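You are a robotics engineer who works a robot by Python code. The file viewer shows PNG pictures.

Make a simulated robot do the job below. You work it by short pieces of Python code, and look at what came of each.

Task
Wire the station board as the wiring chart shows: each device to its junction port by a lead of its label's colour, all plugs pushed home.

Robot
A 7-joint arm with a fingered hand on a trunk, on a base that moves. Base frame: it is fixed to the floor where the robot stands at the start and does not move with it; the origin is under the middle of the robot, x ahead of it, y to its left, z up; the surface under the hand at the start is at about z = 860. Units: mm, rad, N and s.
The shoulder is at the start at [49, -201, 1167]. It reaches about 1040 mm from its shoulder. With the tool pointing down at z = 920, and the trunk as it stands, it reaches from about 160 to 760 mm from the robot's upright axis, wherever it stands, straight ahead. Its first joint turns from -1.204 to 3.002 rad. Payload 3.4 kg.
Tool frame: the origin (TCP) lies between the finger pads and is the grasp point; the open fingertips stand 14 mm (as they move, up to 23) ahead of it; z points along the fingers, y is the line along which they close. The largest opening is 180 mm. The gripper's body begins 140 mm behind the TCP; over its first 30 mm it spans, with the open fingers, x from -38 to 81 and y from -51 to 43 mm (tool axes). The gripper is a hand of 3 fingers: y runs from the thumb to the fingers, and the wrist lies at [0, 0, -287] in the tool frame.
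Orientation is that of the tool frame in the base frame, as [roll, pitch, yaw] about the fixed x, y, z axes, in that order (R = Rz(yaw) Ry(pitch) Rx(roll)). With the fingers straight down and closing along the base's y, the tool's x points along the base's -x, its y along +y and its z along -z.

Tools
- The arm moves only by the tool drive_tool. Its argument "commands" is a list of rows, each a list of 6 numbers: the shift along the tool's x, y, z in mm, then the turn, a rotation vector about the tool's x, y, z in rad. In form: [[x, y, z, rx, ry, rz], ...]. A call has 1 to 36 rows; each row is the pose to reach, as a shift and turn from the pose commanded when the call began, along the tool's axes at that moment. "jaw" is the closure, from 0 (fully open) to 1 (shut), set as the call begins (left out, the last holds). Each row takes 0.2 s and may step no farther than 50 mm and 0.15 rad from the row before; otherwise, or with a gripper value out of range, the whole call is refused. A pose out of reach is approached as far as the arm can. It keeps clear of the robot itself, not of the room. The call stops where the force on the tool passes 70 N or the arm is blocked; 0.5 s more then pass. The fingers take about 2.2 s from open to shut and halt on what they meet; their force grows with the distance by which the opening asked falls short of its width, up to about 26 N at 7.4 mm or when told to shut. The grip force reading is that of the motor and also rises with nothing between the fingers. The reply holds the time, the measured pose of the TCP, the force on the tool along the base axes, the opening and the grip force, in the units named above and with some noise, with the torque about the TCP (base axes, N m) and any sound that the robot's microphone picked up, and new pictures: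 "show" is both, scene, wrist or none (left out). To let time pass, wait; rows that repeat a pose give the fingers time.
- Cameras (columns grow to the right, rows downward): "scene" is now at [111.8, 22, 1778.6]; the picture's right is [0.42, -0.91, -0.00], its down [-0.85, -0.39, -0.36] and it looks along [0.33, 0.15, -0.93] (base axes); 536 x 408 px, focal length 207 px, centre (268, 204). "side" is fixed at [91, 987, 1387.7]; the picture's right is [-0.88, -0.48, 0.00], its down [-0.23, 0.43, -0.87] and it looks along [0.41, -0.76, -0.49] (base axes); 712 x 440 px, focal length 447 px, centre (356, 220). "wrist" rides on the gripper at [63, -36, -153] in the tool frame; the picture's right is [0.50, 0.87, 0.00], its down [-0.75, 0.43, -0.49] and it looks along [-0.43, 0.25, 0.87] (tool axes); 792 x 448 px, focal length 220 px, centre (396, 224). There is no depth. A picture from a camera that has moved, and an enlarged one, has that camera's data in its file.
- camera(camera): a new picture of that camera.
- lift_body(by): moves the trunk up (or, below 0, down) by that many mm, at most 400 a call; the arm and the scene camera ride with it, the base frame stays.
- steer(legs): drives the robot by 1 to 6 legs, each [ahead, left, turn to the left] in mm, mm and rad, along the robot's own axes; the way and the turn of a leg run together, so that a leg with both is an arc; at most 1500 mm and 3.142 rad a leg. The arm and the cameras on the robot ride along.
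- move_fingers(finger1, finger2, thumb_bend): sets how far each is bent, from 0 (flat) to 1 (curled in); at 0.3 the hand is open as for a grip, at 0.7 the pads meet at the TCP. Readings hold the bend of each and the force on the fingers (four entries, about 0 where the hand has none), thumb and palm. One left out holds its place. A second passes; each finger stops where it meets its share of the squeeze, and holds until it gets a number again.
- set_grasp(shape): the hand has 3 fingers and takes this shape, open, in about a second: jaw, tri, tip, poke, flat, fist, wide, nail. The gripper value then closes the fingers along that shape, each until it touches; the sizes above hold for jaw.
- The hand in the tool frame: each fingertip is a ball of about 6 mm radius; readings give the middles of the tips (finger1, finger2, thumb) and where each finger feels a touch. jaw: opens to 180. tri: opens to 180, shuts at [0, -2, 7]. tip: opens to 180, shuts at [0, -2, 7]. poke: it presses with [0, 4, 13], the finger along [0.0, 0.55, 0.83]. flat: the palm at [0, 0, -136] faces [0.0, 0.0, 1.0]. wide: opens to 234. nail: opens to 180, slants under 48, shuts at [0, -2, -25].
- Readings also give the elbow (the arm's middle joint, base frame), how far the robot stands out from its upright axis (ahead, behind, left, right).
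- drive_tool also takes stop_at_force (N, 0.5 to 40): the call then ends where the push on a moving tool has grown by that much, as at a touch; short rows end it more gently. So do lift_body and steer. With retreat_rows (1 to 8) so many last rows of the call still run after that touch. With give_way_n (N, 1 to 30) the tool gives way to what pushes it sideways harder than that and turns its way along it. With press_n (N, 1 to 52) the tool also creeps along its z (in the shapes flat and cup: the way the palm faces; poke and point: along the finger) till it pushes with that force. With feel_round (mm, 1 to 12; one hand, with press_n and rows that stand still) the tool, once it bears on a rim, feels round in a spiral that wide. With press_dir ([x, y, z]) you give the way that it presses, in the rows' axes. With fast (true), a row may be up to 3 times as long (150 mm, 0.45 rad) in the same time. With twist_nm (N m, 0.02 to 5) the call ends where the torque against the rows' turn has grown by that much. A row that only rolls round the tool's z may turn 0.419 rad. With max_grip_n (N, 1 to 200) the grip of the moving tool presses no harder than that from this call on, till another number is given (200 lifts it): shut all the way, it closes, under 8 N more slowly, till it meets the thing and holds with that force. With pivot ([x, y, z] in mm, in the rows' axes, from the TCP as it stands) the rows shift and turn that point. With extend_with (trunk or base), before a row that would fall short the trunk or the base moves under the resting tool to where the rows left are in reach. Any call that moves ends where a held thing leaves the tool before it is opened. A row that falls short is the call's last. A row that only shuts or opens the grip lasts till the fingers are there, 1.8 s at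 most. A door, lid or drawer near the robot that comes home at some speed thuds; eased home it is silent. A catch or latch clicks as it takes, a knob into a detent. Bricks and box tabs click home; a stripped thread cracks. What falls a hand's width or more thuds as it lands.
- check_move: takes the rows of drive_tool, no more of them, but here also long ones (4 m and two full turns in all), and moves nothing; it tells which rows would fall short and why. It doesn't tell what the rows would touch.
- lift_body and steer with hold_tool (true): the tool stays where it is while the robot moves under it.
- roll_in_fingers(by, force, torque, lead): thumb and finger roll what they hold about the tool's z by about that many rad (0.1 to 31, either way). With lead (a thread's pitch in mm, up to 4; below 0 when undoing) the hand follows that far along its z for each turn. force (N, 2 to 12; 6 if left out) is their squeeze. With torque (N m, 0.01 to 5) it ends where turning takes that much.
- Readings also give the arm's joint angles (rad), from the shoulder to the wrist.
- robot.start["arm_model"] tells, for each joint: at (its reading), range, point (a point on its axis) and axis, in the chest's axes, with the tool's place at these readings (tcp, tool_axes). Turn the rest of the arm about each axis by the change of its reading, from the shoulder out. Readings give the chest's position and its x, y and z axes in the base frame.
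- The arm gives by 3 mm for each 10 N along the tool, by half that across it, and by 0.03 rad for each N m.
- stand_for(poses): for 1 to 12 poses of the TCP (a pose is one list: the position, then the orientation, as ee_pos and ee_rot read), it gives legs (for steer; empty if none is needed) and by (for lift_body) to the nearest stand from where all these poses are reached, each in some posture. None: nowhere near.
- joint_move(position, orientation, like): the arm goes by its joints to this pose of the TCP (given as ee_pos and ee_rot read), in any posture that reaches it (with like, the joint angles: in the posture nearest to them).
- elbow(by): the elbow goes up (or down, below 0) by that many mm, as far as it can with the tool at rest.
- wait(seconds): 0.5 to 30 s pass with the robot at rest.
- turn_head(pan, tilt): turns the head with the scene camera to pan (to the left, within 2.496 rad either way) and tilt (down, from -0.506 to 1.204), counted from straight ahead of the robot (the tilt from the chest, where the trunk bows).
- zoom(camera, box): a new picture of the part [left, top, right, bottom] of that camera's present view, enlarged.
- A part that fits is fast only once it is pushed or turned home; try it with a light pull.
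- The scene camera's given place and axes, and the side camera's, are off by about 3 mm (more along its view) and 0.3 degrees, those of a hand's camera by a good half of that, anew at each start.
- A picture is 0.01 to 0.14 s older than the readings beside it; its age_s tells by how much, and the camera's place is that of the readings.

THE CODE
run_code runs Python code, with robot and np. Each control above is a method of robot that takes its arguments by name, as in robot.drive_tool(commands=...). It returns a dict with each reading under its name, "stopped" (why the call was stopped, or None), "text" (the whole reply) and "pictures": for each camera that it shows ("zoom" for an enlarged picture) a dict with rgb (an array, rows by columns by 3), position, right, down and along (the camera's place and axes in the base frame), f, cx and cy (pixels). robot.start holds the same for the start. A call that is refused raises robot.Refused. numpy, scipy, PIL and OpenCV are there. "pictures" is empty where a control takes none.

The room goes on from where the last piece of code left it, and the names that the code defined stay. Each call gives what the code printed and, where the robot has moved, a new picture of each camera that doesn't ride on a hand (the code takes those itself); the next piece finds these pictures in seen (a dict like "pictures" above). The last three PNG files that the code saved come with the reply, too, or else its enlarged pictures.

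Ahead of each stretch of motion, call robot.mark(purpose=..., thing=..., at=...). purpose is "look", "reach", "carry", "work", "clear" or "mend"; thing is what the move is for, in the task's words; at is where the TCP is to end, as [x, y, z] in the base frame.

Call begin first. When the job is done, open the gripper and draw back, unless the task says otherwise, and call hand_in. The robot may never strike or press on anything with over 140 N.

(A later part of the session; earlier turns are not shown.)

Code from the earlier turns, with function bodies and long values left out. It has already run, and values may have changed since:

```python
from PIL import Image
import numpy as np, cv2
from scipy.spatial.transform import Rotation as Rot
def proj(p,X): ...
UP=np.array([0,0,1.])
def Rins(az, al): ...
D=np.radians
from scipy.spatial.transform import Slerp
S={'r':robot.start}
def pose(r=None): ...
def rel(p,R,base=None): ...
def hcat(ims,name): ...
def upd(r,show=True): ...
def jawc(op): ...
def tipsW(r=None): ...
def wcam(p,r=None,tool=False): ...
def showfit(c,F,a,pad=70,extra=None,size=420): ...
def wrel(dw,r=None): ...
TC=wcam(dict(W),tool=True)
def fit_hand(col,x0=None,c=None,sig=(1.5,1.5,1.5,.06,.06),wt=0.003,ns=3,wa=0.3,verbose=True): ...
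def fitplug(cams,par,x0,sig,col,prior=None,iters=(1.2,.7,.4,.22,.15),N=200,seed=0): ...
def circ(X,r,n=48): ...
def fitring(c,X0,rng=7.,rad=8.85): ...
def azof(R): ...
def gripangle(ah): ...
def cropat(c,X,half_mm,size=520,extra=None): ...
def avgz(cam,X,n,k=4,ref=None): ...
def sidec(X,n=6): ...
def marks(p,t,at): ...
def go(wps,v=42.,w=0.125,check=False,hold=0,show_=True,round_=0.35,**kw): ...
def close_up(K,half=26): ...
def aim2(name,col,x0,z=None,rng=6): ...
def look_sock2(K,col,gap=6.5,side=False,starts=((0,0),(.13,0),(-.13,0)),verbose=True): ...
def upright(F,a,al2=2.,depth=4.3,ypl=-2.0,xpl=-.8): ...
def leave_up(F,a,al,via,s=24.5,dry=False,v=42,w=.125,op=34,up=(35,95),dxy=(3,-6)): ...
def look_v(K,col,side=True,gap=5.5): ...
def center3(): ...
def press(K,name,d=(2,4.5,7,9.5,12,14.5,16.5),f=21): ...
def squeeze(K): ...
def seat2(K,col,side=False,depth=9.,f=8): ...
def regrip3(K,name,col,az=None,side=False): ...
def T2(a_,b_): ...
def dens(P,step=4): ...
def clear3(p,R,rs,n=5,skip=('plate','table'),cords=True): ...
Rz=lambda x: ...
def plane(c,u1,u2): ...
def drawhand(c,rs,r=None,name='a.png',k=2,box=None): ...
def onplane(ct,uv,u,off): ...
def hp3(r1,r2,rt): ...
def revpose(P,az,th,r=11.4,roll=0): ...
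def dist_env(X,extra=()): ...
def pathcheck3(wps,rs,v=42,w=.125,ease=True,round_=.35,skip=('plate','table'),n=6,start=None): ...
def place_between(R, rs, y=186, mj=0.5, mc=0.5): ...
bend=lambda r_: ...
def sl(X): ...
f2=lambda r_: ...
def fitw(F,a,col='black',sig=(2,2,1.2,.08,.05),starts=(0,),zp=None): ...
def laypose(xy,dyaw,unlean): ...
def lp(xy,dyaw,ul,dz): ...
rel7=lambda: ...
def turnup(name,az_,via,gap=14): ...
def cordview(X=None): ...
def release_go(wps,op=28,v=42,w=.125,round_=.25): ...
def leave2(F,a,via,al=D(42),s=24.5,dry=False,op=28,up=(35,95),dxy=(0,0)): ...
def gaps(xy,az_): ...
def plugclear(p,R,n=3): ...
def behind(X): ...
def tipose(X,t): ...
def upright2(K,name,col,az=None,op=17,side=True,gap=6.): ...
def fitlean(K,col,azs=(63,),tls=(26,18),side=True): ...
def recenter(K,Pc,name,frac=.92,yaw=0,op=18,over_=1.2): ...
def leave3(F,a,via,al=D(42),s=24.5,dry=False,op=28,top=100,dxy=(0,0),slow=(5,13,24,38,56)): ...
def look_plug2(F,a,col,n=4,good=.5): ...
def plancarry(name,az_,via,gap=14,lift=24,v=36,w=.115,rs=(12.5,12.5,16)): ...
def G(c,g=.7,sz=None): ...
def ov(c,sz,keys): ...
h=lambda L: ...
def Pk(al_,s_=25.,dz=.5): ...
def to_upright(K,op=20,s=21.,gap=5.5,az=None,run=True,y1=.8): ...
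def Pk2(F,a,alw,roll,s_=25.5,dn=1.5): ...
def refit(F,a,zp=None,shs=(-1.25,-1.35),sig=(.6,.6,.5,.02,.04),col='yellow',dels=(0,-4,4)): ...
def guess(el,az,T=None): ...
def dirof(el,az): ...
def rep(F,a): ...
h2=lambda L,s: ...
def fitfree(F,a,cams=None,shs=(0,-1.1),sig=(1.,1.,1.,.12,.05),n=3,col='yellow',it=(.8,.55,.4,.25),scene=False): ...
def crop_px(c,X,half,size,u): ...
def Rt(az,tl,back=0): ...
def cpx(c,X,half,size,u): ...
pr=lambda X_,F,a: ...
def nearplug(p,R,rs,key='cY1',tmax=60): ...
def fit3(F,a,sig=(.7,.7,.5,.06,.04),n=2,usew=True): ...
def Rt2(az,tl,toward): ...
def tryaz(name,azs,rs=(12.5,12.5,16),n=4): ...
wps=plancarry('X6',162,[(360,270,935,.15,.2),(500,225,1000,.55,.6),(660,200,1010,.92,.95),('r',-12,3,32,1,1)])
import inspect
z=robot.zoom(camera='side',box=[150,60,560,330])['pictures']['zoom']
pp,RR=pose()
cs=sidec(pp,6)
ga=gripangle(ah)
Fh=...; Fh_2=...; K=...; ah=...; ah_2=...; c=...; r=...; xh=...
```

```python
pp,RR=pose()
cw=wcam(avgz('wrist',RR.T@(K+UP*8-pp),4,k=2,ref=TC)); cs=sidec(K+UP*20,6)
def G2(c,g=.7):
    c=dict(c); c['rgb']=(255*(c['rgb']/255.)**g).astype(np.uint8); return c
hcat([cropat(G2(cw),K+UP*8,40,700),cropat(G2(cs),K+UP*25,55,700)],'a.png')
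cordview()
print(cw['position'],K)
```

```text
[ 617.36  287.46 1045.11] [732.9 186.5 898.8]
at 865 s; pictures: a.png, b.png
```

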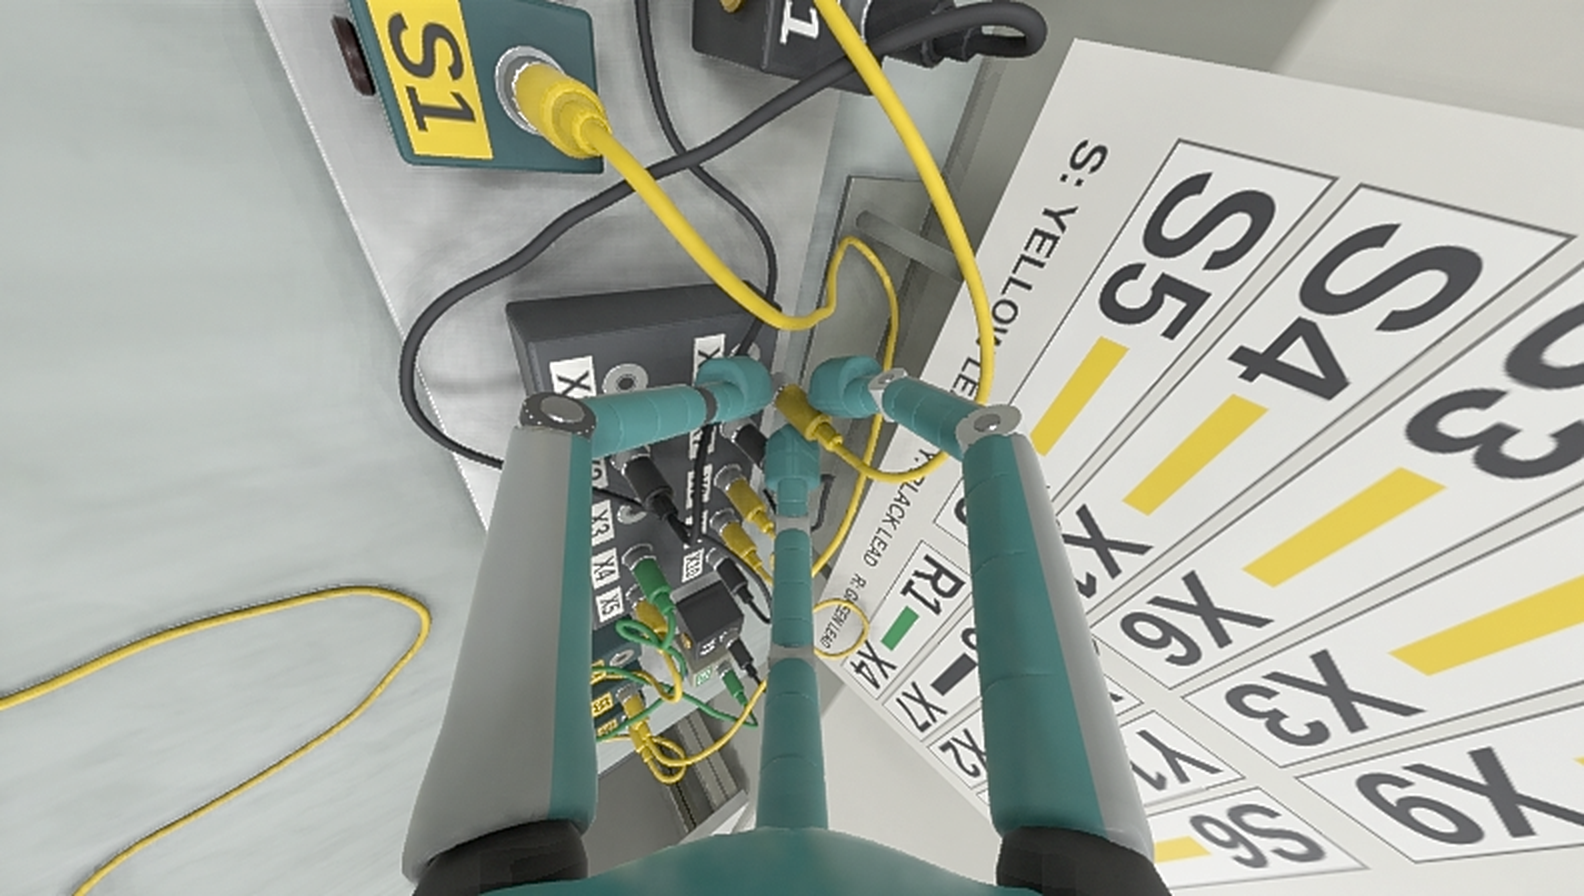

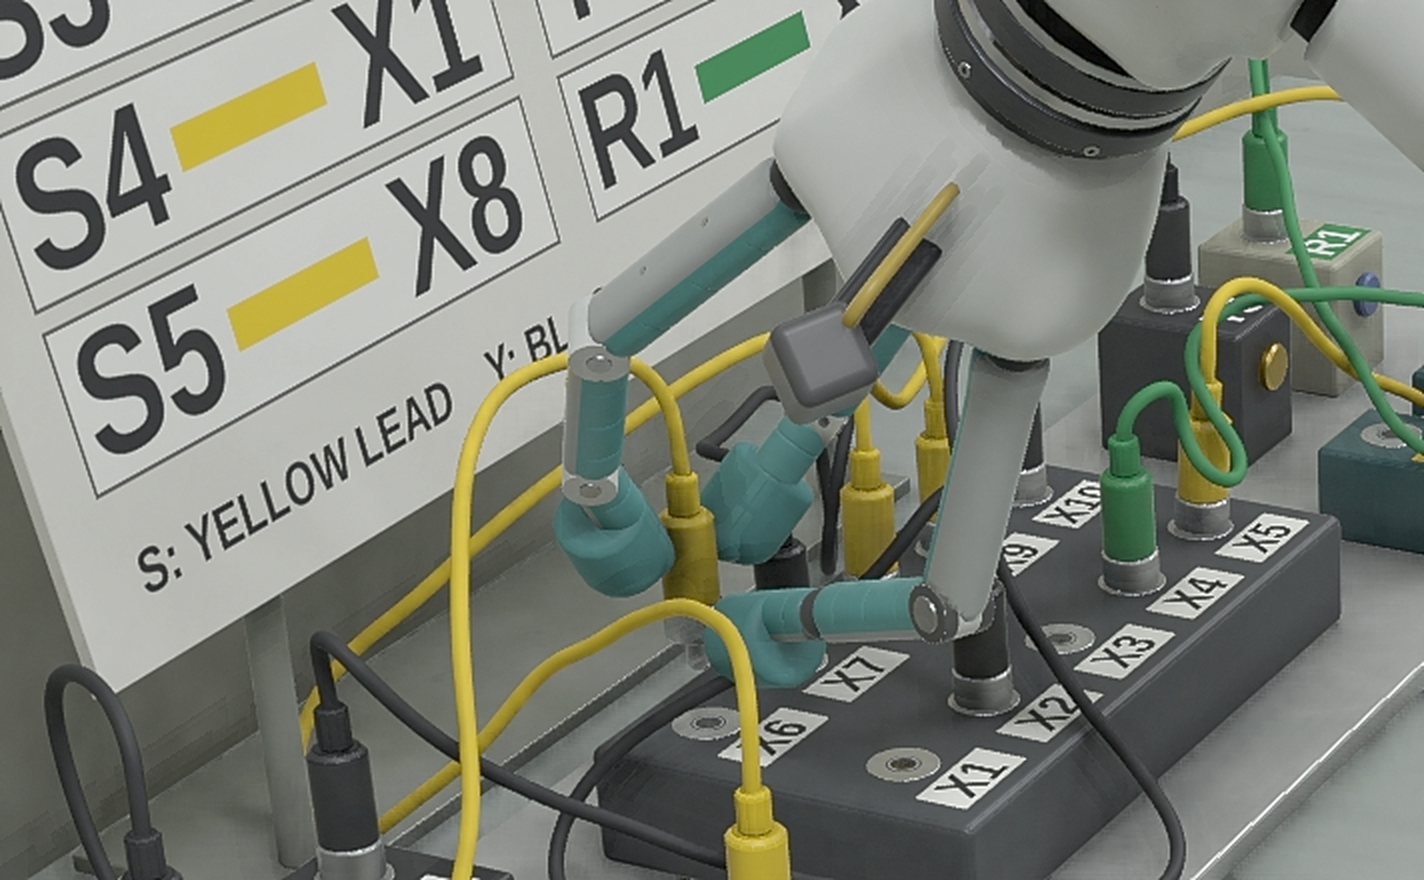

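```python
cs=sidec(K+UP*10,6)
Ks,s_=fitring(cs,K,5); print('side ring',Ks,s_)
Fw=pp+RR@Fh; aw=RR@ah
def drawpts(c,X,half,size,pts):
    im=cropat(G2(c),X,half,size)
    return im
hcat([showfit(G2(cw),Fw,aw,extra=[proj(cw,circ(K,8.85)),proj(cw,circ(K,3.3))],size=700,pad=60),showfit(G2(cs),Fw,aw,extra=[proj(cs,circ(K,8.85)),proj(cs,circ(K,3.3))],size=700,pad=40)],'a.png')
```

```text
side ring [732.6 187.2 898.8] 1.0844357013702393
at 865 s; pictures: a.png
```

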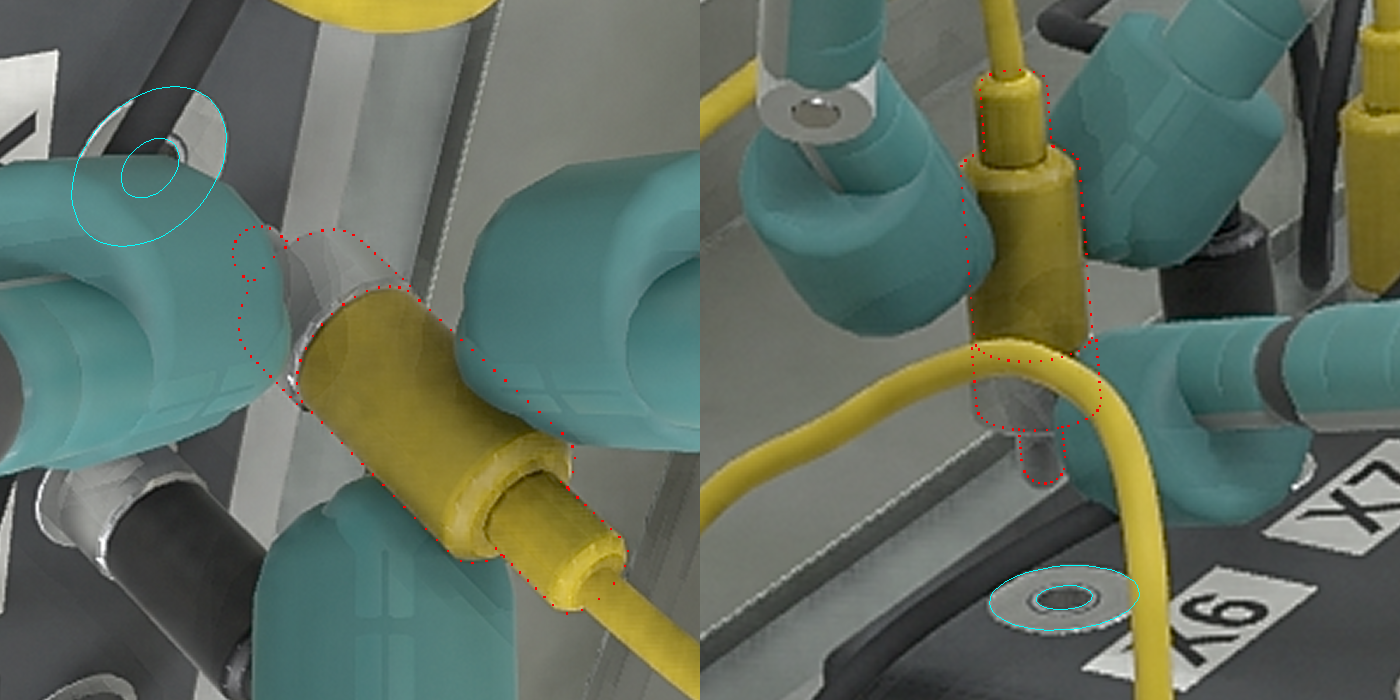

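```python
K=np.array([732.5,186.9,898.8]); col='yellow'
marks('carry','yellow lead plug into X6',pose()[0]-UP*20)
ok,F,a=seat2(K,col,side=True); print(ok)
```

```text
t 867.1 stop: None | p [718.9, 193.7, 928.8] F [-0.2, -1.0, 5.6] M [-0.03, -0.05, 0.02] open 13.0 grip 5.3 
   ff [4.8, 5.3, 0.1, 0.0, 0.0, 0.0] tips [[11.8, 9.4, 10.1], [-9.9, 8.6, 9.9], [-0.3, -15.7, 7.2]] q [1.405, 0.672, -2.002, 1.976, 0.464, -1.321, 2.002]
   >> ['touch: [[8.3, 10.1, 10.7], [-6.2, 8.8, 10.0], -]', "joints allow a turn about the tool's z of: [2.618, -5.411]", 'stops so far: 1']
tip-socket (rigid) [-0.97  2.82 -6.65]
  off [0.4 0.6] gap 6.1 tilt [2.1 3. ] neck-K [ 2.1  2.9 44. ] sc 0.858
grip (9.0, 21.7)
True
at 869 s; pictures: scene, side, a.png
```

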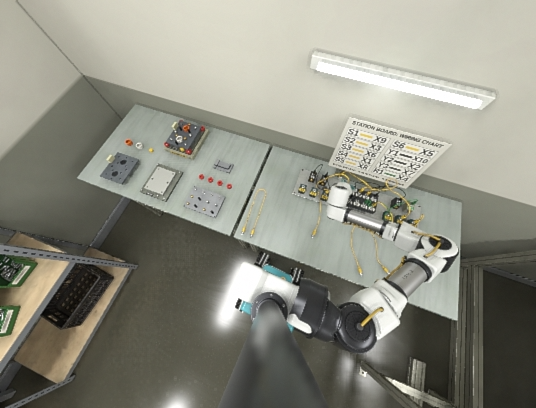

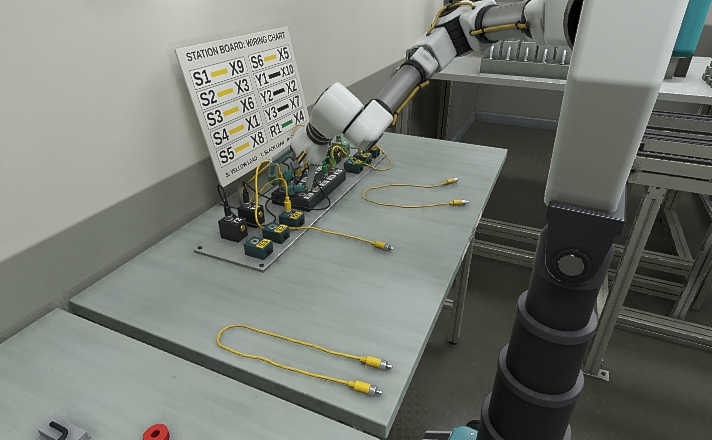

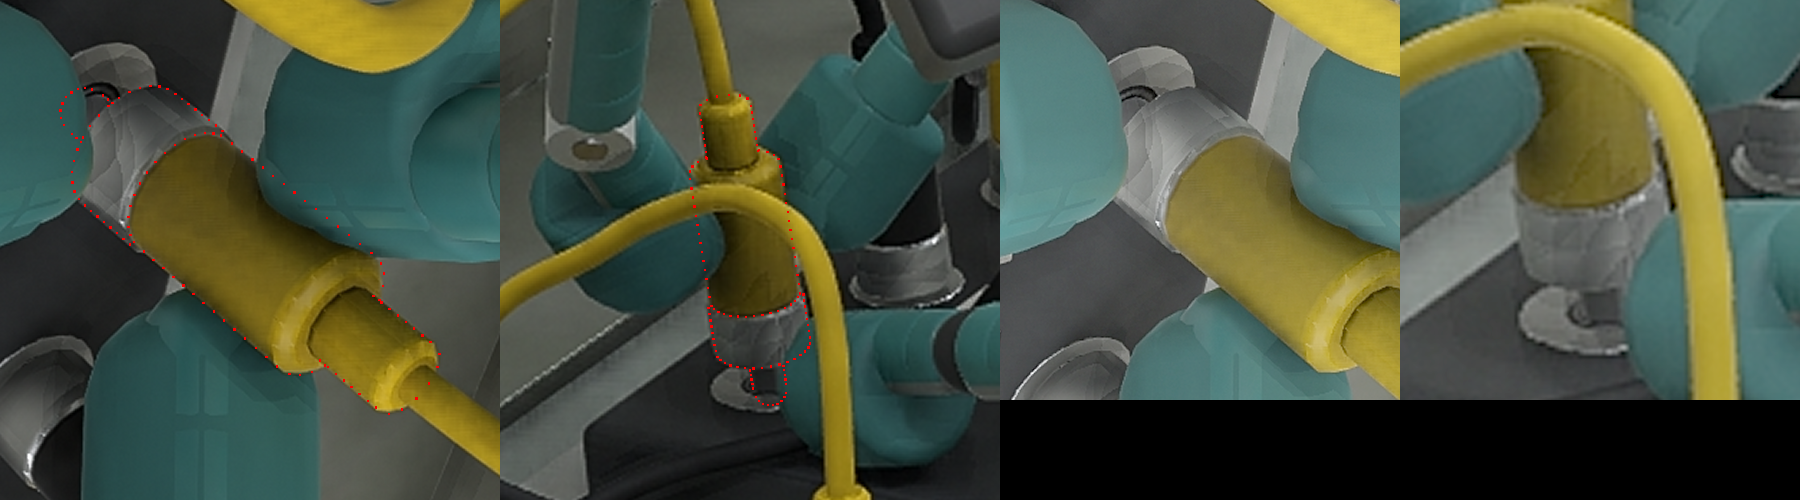

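```python
def upright_plan(K,az=None,s=21.,gap=5.5,y1=.8,step=.135):
    pp,RR=pose(); az=azof(RR) if az is None else az; R=Rins(az,0.); u=.55*max(S['r']['force'][2],0.)
    Pv=K+UP*(gap+s+1); pv0=RR.T@(Pv-pp); pv1=np.array([0,y1,7.]); sl=Slerp([0,1],Rot.from_matrix([RR,R]))
    ang=np.linalg.norm(Rot.from_matrix(RR.T@R).as_rotvec())
    a1=[0.01,.08,.2]; js=[.1,.6,1.]
    rem=ang-a1[-1]; n=int(np.ceil(rem/step+.9)); wt=np.ones(n); wt[0]=.7; wt[-1]=.45; a2=a1[-1]+np.cumsum(wt)/wt.sum()*rem
    def P(a_,j):
        k=min(1,a_/ang); Q=sl([k]).as_matrix()[0]; return (Pv-Q@(pv0+(pv1-pv0)*j)+UP*u*min(1,.5+5*k),Q)
    return [P(a_,j) for a_,j in zip(a1,js)],[P(a_,1) for a_ in a2]
p1,p2=upright_plan(K,D(120))
for q in p1+p2:
    print(q[0].round(1),round(np.degrees(azof(q[1]))),clear3(*q,(13.6,)*3,4,skip=('plate','table','J','X6')))
print(robot.check_move(commands=[[float(x) for x in rel(*q)] for q in p1+p2])['text'])
```

```text
[719.8 193.2 930.8] 162 [(3.4, 'cX2@84', 'th_2'), (8.8, 'cS1@116', 'f1_3'), (14.4, 'plugX7', 'f2_2'), (17.1, 'cX7@4', 'f2_3')]
[724.5 190.8 933.4] 159 [(-1.0, 'cX2@88', 'th_2'), (10.8, 'plugX7', 'f2_2'), (12.3, 'cX7@8', 'f2_3'), (14.4, 'cS1@120', 'f1_3')]
[728.3 188.5 934.8] 154 [(-6.3, 'cX2@84', 'th_3'), (7.7, 'plugX7', 'f2_2'), (8.6, 'cX7@8', 'f2_3'), (20.1, 'cS1@124', 'f1_2')]
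[728.7 188.5 935.1] 150 [(-6.6, 'cX2@84', 'th_3'), (7.7, 'plugX7', 'f2_2'), (9.0, 'cX7@8', 'f2_3'), (19.5, 'cS1@56', 'th_11')]
[729.3 188.5 935.4] 144 [(-4.4, 'cX2@88', 'th_2'), (7.8, 'plugX7', 'f2_2'), (9.6, 'cX7@8', 'f2_3'), (13.4, 'cS1@64', 'th_10')]
[729.9 188.4 935.8] 139 [(-2.0, 'cX2@88', 'th_2'), (8.2, 'plugX7', 'f2_2'), (9.4, 'cS1@76', 'th_8'), (10.2, 'cX7@4', 'f2_3')]
[730.6 188.3 936. ] 133 [(1.1, 'cX2@88', 'th_2'), (8.0, 'cS1@76', 'th_8'), (8.7, 'plugX7', 'f2_2'), (11.0, 'cX7@4', 'f2_3')]
[731.2 188.  936.2] 128 [(2.9, 'cX2@92', 'th_1'), (9.4, 'plugX7', 'f2_2'), (9.7, 'cS1@80', 'th_7'), (11.8, 'cX7@4', 'f2_3')]
[731.8 187.7 936.3] 122 [(4.9, 'cX2@96', 'th_1'), (10.2, 'plugX7', 'f2_2'), (12.1, 'cS1@96', 'th_5'), (12.8, 'cX7@4', 'f2_3')]
[732.1 187.6 936.4] 120 [(5.8, 'cX2@96', 'th_0'), (10.6, 'plugX7', 'f2_2'), (13.0, 'cS1@96', 'th_5'), (13.2, 'cX7@4', 'f2_3')]
every row is in reach
fingertips at the last pose, as now bent (base frame): [[746.0, 184.0, 924.0], [727.0, 173.0, 924.0], [723.0, 200.0, 927.0]]
at 872 s; pictures: scene, side
```

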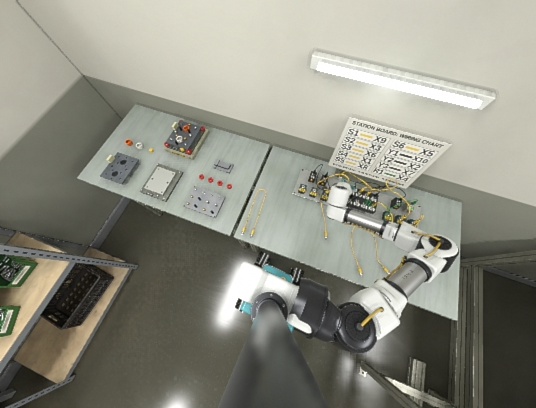

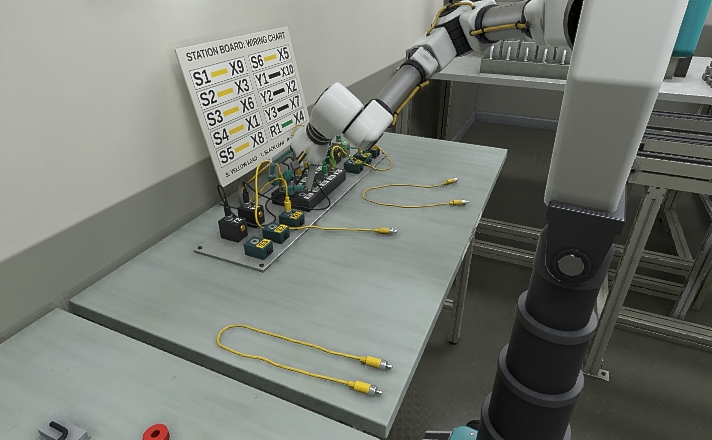

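```python
def upright2(K,az=None,op1=17,op2=14.5,**kw):
    p1,p2=upright_plan(K,az,**kw)
    r=upd(robot.drive_tool(commands=[[float(x) for x in rel(*q)] for q in p1],jaw=jawc(op1),max_grip_n=22))
    return r,p2
marks('work','plug in X6: take it upright',p2[-1][0]-UP*3)
r,p2=upright2(K,D(120))
F,a,im=look_sock2(K,col,gap=6,side=True,starts=((0,0),)); hcat(im+close_up(K,22),'a.png')
pp,RR=pose(); print('axis pt in tool',RR.T@(F+21*a-pp))
```

```text
t 872.8 stop: None | p [726.6, 187.2, 932.0] F [-1.6, 0.4, 0.1] M [0.01, 0.06, 0.03] open 15.6 grip 3.7 
   ff [3.2, 2.6, 0.0, 0.1, 4.2, 0.0] tips [[11.4, 7.0, 6.7], [-10.6, 6.2, 6.6], [-0.1, -10.0, 6.4]] q [1.428, 0.651, -1.913, 1.906, 0.705, -1.325, 1.988]
   >> ['touch: [[6.5, 6.3, 4.9], [-5.6, 5.1, 5.9], [1.3, -8.0, 10.2]]', "joints allow a turn about the tool's z of: [2.443, -5.236]", 'stops so far: 1']
  off [-0.2 -0.6] gap 8.0 tilt [ 0.6 -1.8] neck-K [ 0.2 -2.  46. ] sc 0.788
axis pt in tool [0.72 2.84 6.93]
at 873 s; pictures: scene, side, a.png
```

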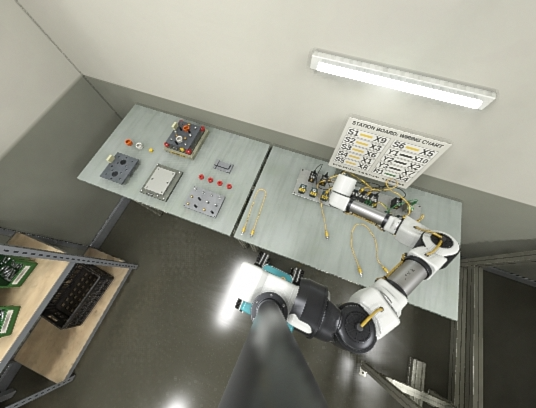

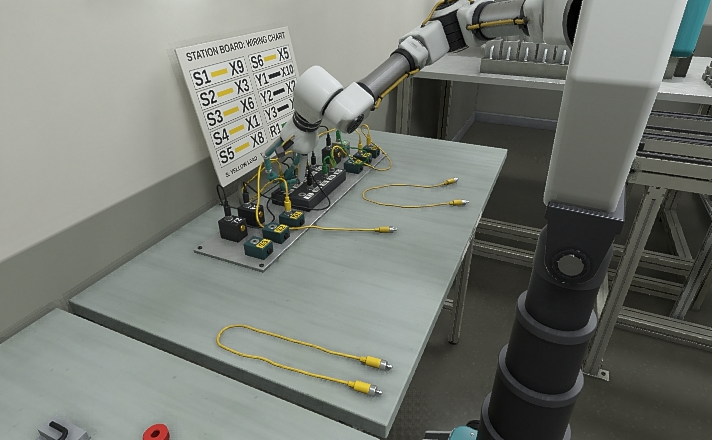

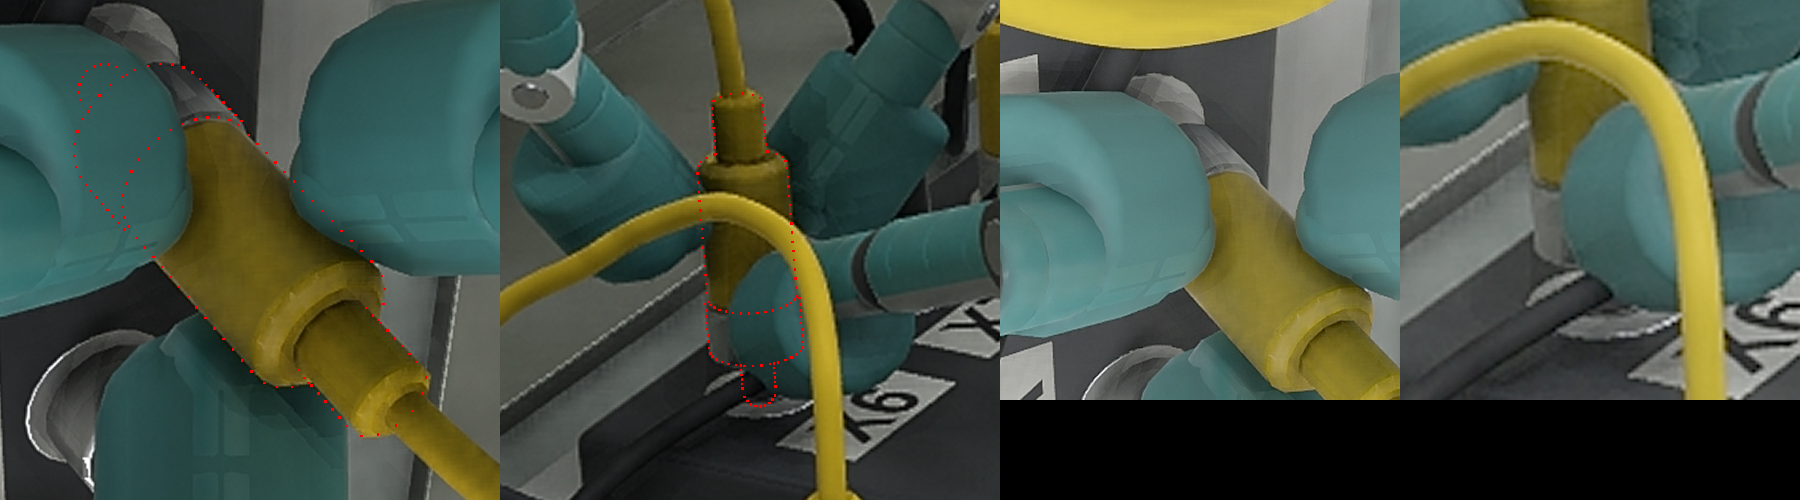

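```python
print(S['r']['text'])
r=robot.camera(camera='wrist'); print(r['text'])
print([k for k in S.keys()])
```

```text
time: 872.8
ee_pos: [726.6, 187.2, 932.0]
ee_rot: [2.568, -0.072, 1.116]
force: [-1.6, 0.4, 0.1]
moment: [0.01, 0.06, 0.03]
opening: 15.6
grip_force: 3.7
shape: jaw
bend: [0.67, 0.68, 0.67]
finger forces: [3.2, 2.6, 0.0, 0.1, 4.2, 0.0]
fingertips: [[11.4, 7.0, 6.7], [-10.6, 6.2, 6.6], [-0.1, -10.0, 6.4]]
touch: [[6.5, 6.3, 4.9], [-5.6, 5.1, 5.9], [1.3, -8.0, 10.2]]
joint angles: [1.428, 0.651, -1.913, 1.906, 0.705, -1.325, 1.988]
elbow: [410.2, -68.3, 1273.1]
joints allow a turn about the tool's z of: [2.443, -5.236]
trunk travel left (down, up): [-440.0, 102.0]
robot x, y, heading: [70.2, 343.8, 0.002]
stands out: [689.0, 268.0, 263.0, 491.0]
chest position: [74.8, 337.4, 1331.8]
chest axes: [[1.0, 0.0, -0.0091], [0.0, 1.0, 0.0036], [0.0091, -0.0036, 1.0]]
head pan, tilt: [0.429, 1.201]
stops so far: 1
taken
['r', 'reach', 'K', 'Fa']
at 873 s; pictures: none, as the robot has not moved
```

```python
def roll_on(K,F,a,az,s=21.,z1=26.5,y1=.8,step=.135):
    pp,RR=pose(); P0=F+s*a; pv0=RR.T@(P0-pp); P1=K+UP*z1; pv1=np.array([0,y1,7.]); R=Rins(az,0.)
    sl=Slerp([0,1],Rot.from_matrix([RR,R])); ang=np.linalg.norm(Rot.from_matrix(RR.T@R).as_rotvec())
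    n=int(np.ceil(ang/step+1.2)); wt=np.ones(n); wt[0]=.35; wt[-1]=.45; ks=np.cumsum(wt)/wt.sum(); pl=[]
    for i,k in enumerate(ks):
        j=min(1,.7+.3*i); Q=sl([min(k,1)]).as_matrix()[0]; pl.append((P0+(P1-P0)*j-Q@(pv0+(pv1-pv0)*k),Q))
    return pl
pl=roll_on(K,F,a,D(120)); print([q[0].round(1).tolist() for q in pl])
r=upd(robot.drive_tool(commands=[[float(x) for x in rel(*q)] for q in pl]))
F,a,im=look_sock2(K,col,gap=6,side=True,starts=((0,0),)); hcat(im+close_up(K,22),'a.png')
pp,RR=pose(); print('axis pt in tool',RR.T@(F+21*a-pp),center3())
```

```text
[[726.8, 188.3, 930.5], [727.5, 188.9, 930.4], [728.4, 188.9, 930.9], [729.2, 188.8, 931.4], [730.1, 188.6, 931.8], [730.9, 188.3, 932.1], [731.7, 187.8, 932.3], [732.1, 187.6, 932.3]]
t 875.0 stop: None | p [732.7, 187.2, 932.4] F [-0.8, 0.3, 0.0] M [-0.03, -0.01, 0.02] open 12.6 grip 0.9 
   ff [0.3, 0.1, 0.1, 0.0, 0.1, 0.1] tips [[11.3, 7.5, 7.0], [-11.4, 7.2, 7.1], [0.3, -11.0, 7.0]] q [1.429, 0.527, -1.634, 1.419, 1.463, -1.417, 1.953]
   >> ['touch: [[7.0, 5.0, 5.9], -, -]', "joints allow a turn about the tool's z of: [1.047, -4.887]", 'stops so far: 1']
  off [-1.1  0.8] gap 6.4 tilt [10.3 18.3] neck-K [ 6.4 14.1 41.7] sc 0.808
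axis pt in tool [ 7.19 -5.84  7.87] (array([0.02, 1.68]), np.float64(12.686836693023393))
at 875 s; pictures: scene, side, a.png
```

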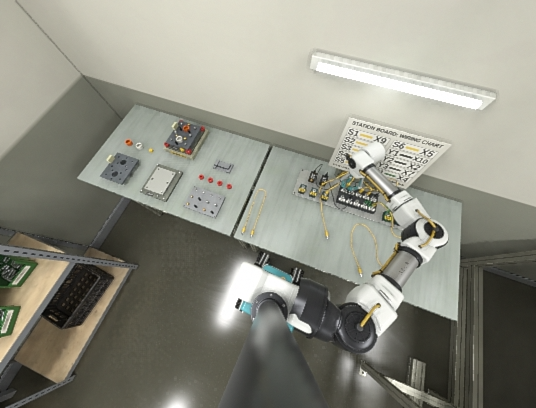

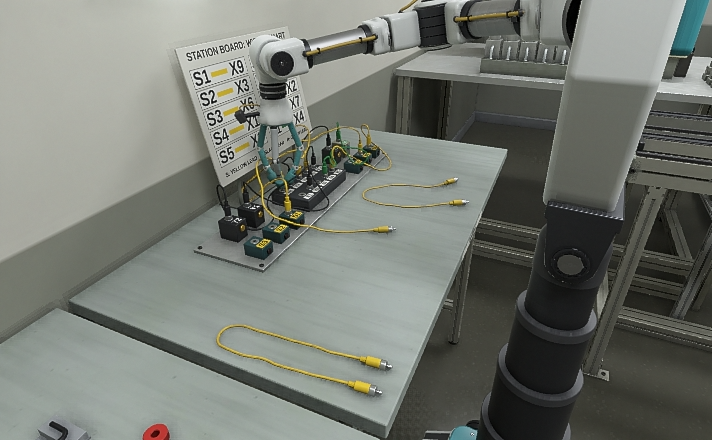

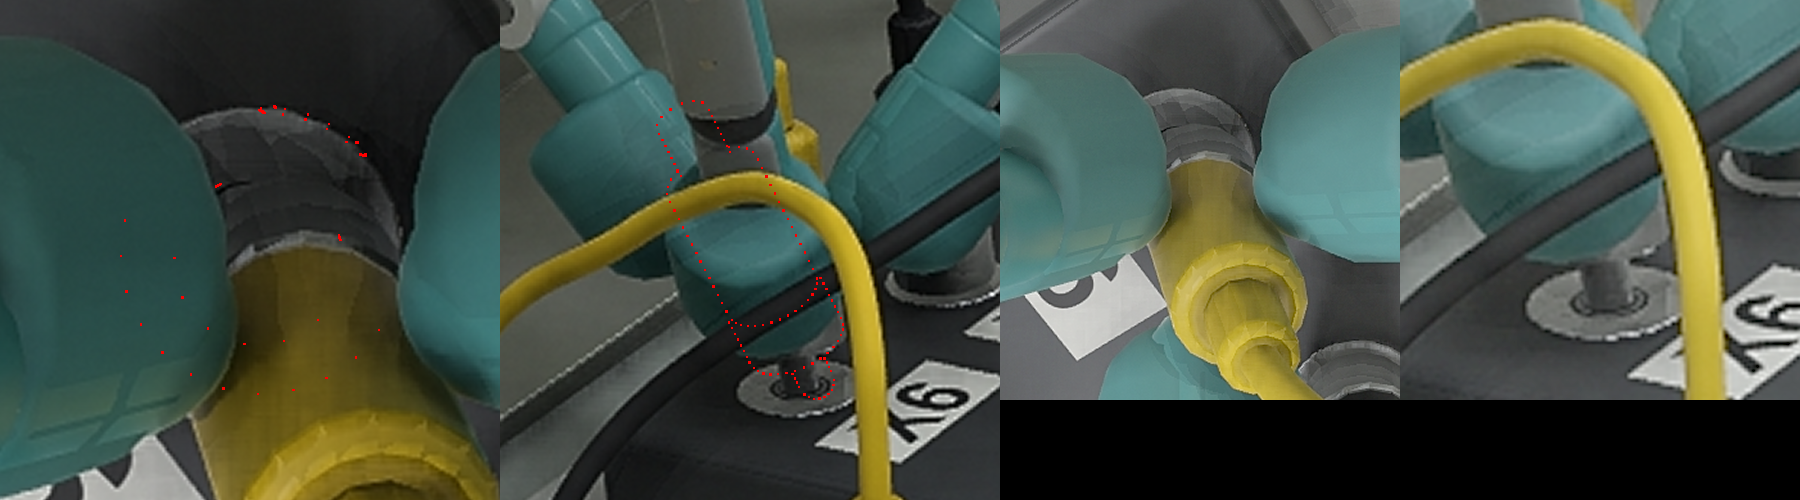

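```python
pp,RR=pose()
cw=wcam(avgz('wrist',RR.T@(K+UP*25-pp),4,k=2,ref=TC)); cs=sidec(K+UP*20,6)
F0=K+UP*6; a0=UP.astype(float)
hcat([showfit(G2(cw),F0,a0,size=700,pad=100),showfit(G2(cs),F0,a0,size=700,pad=40)],'a.png')
F,a=fitlean(K+UP*0,col,azs=(60,240),tls=(4,10),side=True) if False else (None,None)
F,a,im=look_sock2(K,col,gap=6,side=False,starts=((0,0),(.1,0),(-.1,0))); hcat(im,'b.png')
```

```text
off [-0.9  0.3] gap 5.9 tilt [ 9.7 19. ] neck-K [ 6.1 14.  41.2] sc 0.483
  off [-0.9  0.7] gap 4.5 tilt [ 9.9 18.4] neck-K [ 6.  13.5 40. ] sc 0.478
  off [-1.   0.6] gap 6.5 tilt [10.4 16. ] neck-K [ 6.6 12.4 42.2] sc 0.382
at 875 s; pictures: a.png, b.png
```

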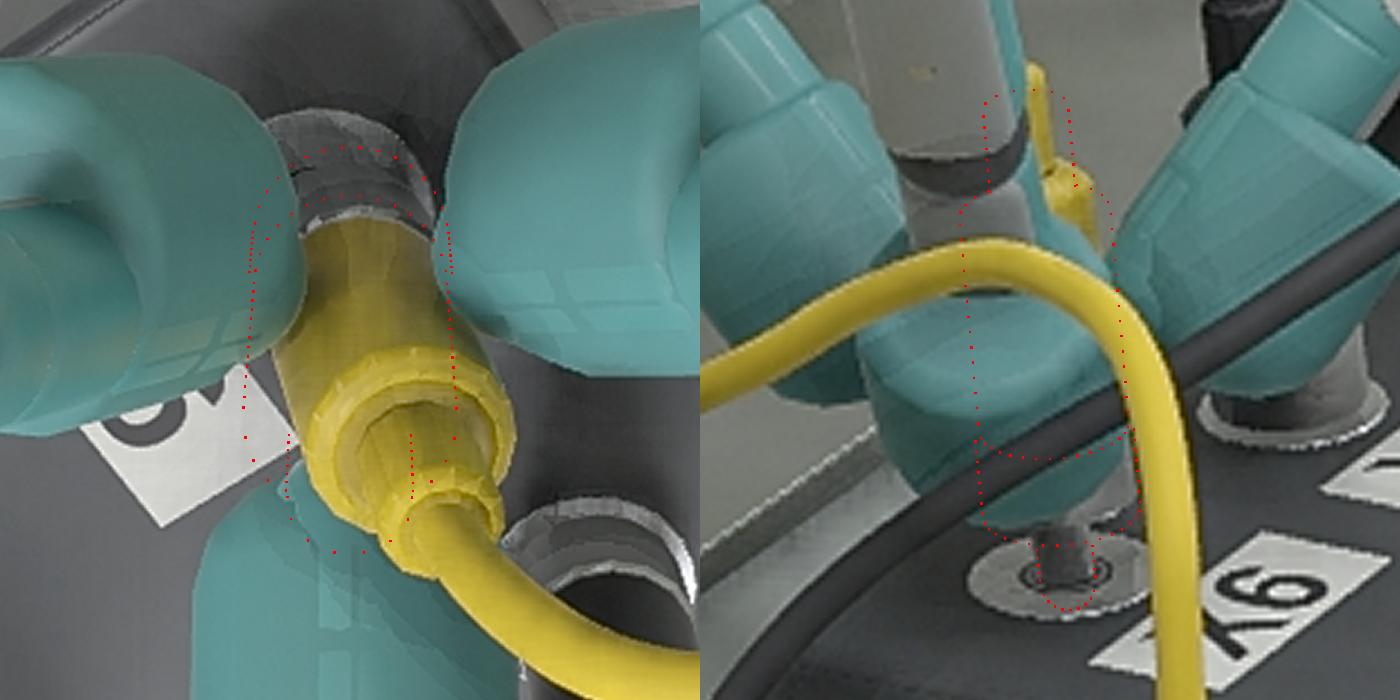

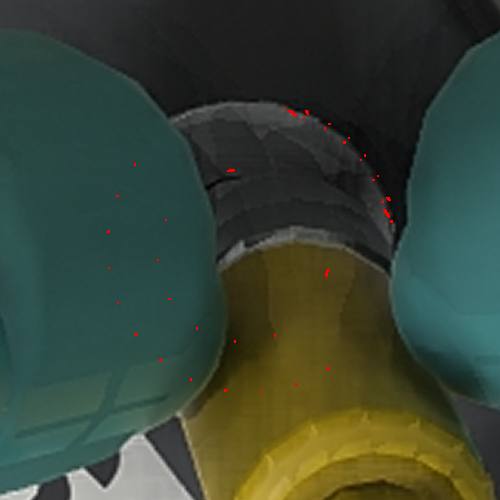

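```python
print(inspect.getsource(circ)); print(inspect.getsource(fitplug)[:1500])
def rings(F,a):
    u=np.cross(a,[0,1,0]); u/=np.linalg.norm(u); v=np.cross(a,u); t=np.linspace(0,2*np.pi,41)[:,None]
    return [F+s_*a+r_*(np.cos(t)*u+np.sin(t)*v) for s_,r_ in ((0,7.2),(8.5,7.2),(30.5,6.9),(41,3.7))]
def plugat(K,az,tl,gap=6.): a=dirof(90-tl,az) if False else np.array([np.sin(D(tl))*np.cos(D(az)),np.sin(D(tl))*np.sin(D(az)),np.cos(D(tl))]); return K+gap*a,a
ims=[]
for az_,tl in ((0,7),(25,9),(40,12)):
    F0,a0=plugat(K,az_,tl); ims.append(cropat(cw,K+UP*22,22,600,extra=rings(F0,a0)+[circ(K,8.85)]))
hcat(ims,'a.png')
ims=[]
for az_,tl in ((0,7),(25,9),(40,12)):
    F0,a0=plugat(K,az_,tl); ims.append(cropat(cs,K+UP*15,24,600,extra=rings(F0,a0)+[circ(K,8.85)]+[circ(t,1.) for t in tipsW()]))
hcat(ims,'b.png')
```

```text
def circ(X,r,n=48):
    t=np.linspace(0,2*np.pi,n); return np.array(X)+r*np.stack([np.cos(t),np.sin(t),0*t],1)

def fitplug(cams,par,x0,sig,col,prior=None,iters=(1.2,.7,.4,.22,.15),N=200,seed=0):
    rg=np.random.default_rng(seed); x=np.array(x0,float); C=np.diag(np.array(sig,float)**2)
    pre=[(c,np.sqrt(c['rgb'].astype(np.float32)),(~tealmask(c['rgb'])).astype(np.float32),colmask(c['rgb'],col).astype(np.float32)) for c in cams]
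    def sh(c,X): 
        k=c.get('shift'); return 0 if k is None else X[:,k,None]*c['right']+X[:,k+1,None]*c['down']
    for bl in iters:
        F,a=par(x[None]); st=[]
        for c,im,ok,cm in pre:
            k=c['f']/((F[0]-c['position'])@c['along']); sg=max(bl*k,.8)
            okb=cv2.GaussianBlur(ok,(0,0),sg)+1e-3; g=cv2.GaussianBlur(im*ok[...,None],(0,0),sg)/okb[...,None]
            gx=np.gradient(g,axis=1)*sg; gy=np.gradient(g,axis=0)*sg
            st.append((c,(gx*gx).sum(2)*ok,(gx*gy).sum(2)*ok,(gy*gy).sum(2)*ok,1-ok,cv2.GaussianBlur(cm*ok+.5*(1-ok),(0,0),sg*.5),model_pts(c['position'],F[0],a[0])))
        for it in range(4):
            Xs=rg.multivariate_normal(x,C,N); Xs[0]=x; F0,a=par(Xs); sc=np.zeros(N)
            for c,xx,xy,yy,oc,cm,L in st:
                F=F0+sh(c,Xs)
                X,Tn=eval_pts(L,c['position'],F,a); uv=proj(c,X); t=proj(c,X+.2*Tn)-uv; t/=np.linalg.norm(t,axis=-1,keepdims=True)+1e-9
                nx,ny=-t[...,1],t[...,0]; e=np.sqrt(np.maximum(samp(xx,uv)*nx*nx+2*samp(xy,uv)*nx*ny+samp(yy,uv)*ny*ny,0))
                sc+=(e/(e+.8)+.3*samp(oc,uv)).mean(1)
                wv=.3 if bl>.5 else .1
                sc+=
at 875 s; pictures: a.png, b.png
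```

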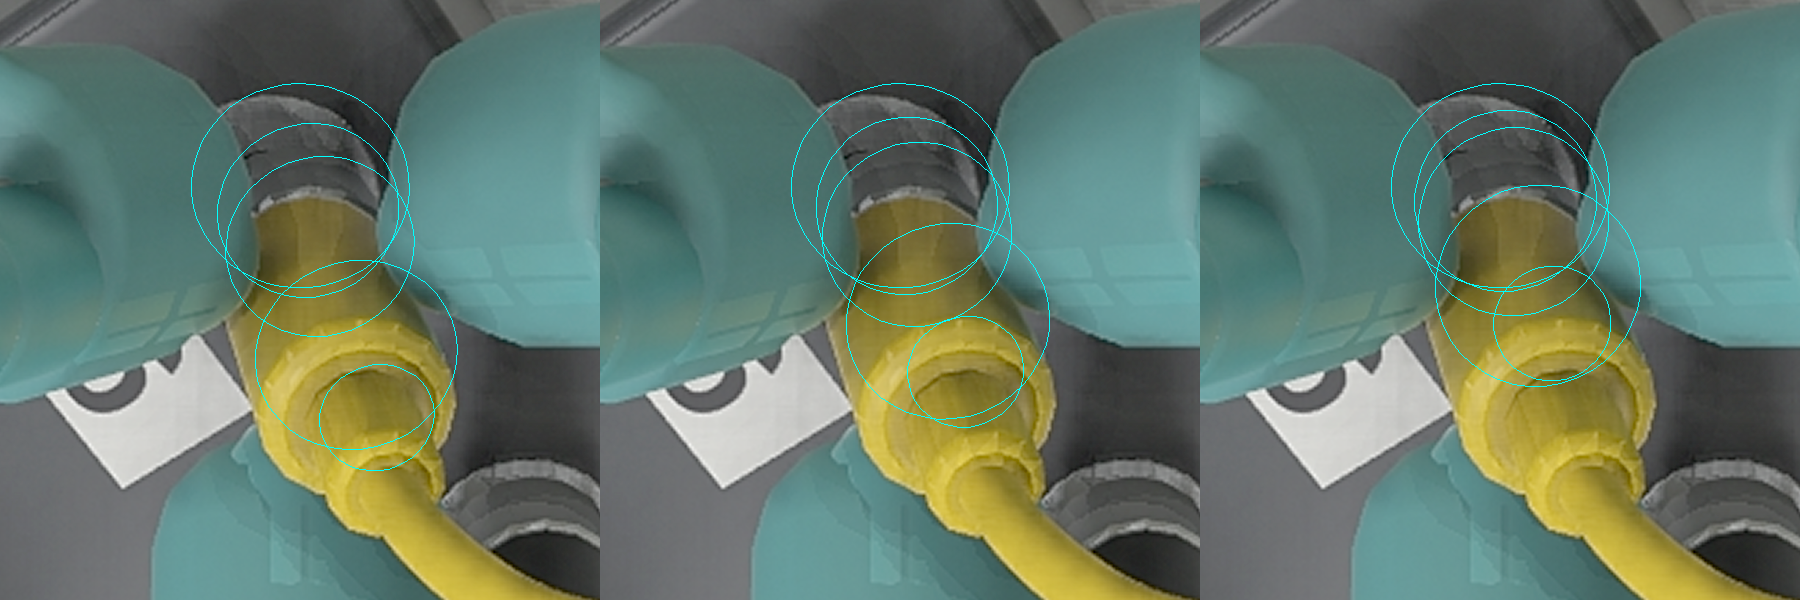

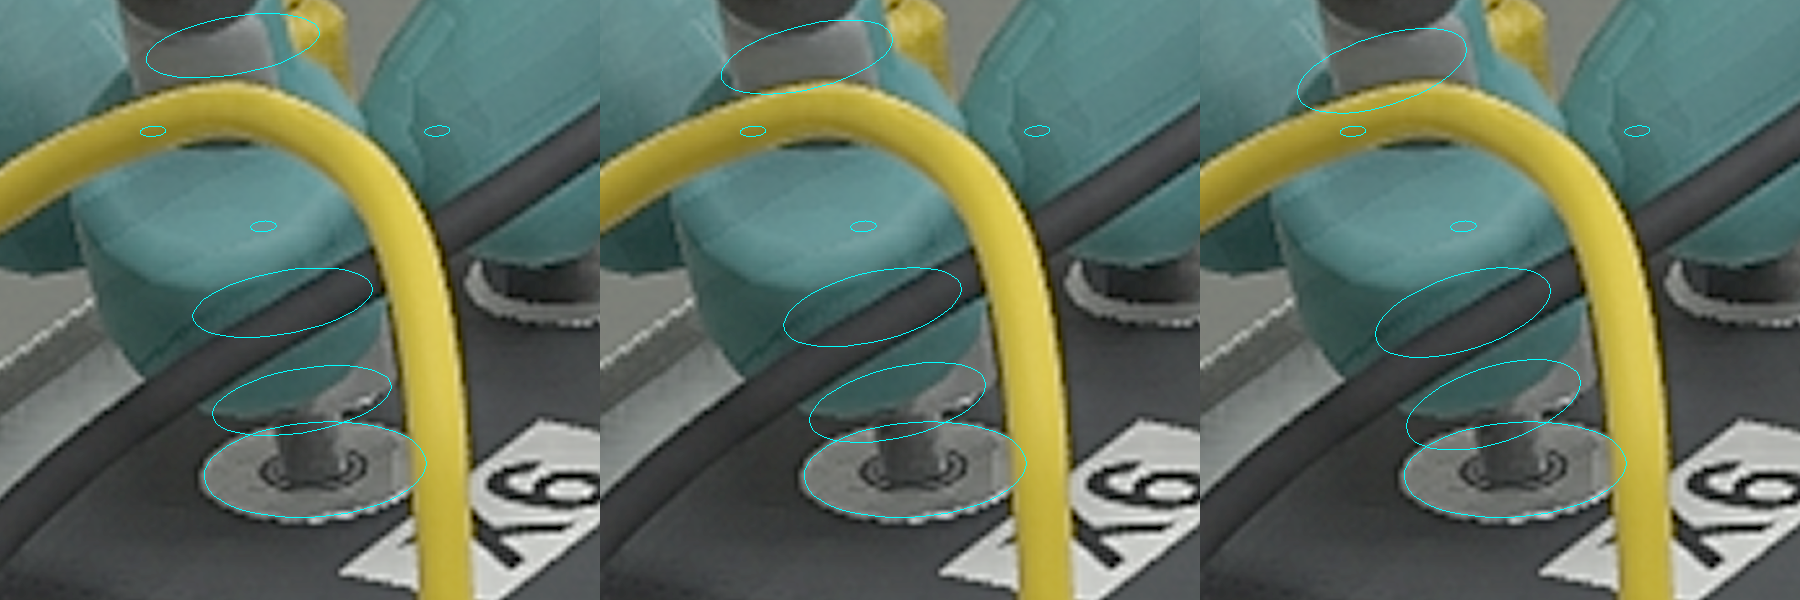

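```python
def cray(c,X,half,size,uv,z):
    k=c['f']/((np.array(X)-c['position'])@c['along']); cen=proj(c,np.array(X,float)); hw=half*k; kk=size/(2*hw); p=np.array(uv)/kk+cen-hw
    d=np.array(c['along'])+(p[0]-c['cx'])/c['f']*np.array(c['right'])+(p[1]-c['cy'])/c['f']*np.array(c['down']); return c['position']+d*(z-c['position'][2])/d[2]
X=K+UP*22
rg=cray(cw,X,22,600,(276,199),898.8); sh=cray(cw,X,22,600,(354,410),898.8+37); nk=cray(cw,X,22,600,(385,483),898.8+47.5)
print(rg,sh,nk); 
for q in (sh,nk): d=q-rg; print(np.degrees(np.arctan2(d[1],d[0])),np.degrees(np.arctan2(np.hypot(*d[:2]),d[2]+1)))
c3,rad=center3(); print('cage',pp+RR@np.array([*c3,7]), tipsW())
print(fitring(cw,rg,3))
```

```text
[730.3  187.07 898.8 ] [735.   183.81 935.8 ] [736.6  182.94 946.3 ]
-34.79122066027905 8.574015709893718
-33.247630264711816 8.832744749020444
cage [733.56 185.78 925.39] [[746.23 186.37 925.38]
 [726.41 175.29 925.26]
 [727.46 196.9  925.44]]
(array([730.  , 187.27, 898.8 ]), 0.4342639744281769)
at 875 s; pictures: none, as the robot has not moved
```

```python
K=np.array([730.2,187.1,898.8]); e=K-(pp+RR@np.array([*c3,7])); e[2]=0; print(e)
marks('work','plug in X6: squeeze and press home',pp+e-UP*6)
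r=upd(robot.drive_tool(commands=[wrel(e*.7),wrel(e*1.05),wrel(e*1.05)],jaw=1.0,max_grip_n=22))
print(center3()); pp,RR=pose()
cw=wcam(avgz('wrist',RR.T@(K+UP*25-pp),4,k=2,ref=TC)); cs=sidec(K+UP*20,6)
F0,a0=plugat(K,0,0)
hcat([cropat(cw,K+UP*22,22,600,extra=rings(F0,a0)+[circ(K,8.85)]),cropat(cs,K+UP*15,24,600)],'a.png')
```

```text
[-3.36  1.32  0.  ]
t 876.2 stop: None | p [731.1, 187.5, 931.9] F [1.4, -0.5, -2.0] M [-0.02, -0.04, 0.01] open 11.6 grip 18.3 
   ff [13.9, 14.9, 0.0, 0.0, 14.2, 0.1] tips [[10.1, 5.0, 6.5], [-9.1, 7.2, 5.9], [-0.2, -5.6, 5.4]] q [1.429, 0.534, -1.634, 1.438, 1.456, -1.415, 1.967]
   >> ['touch: [[6.4, 4.9, 6.0], [-6.9, 6.1, 5.6], [-0.7, -3.0, 6.7]]', "joints allow a turn about the tool's z of: [1.047, -4.887]", 'stops so far: 1']
(array([0.29, 4.23]), np.float64(9.844038802371909))
at 876 s; pictures: scene, side, a.png
```

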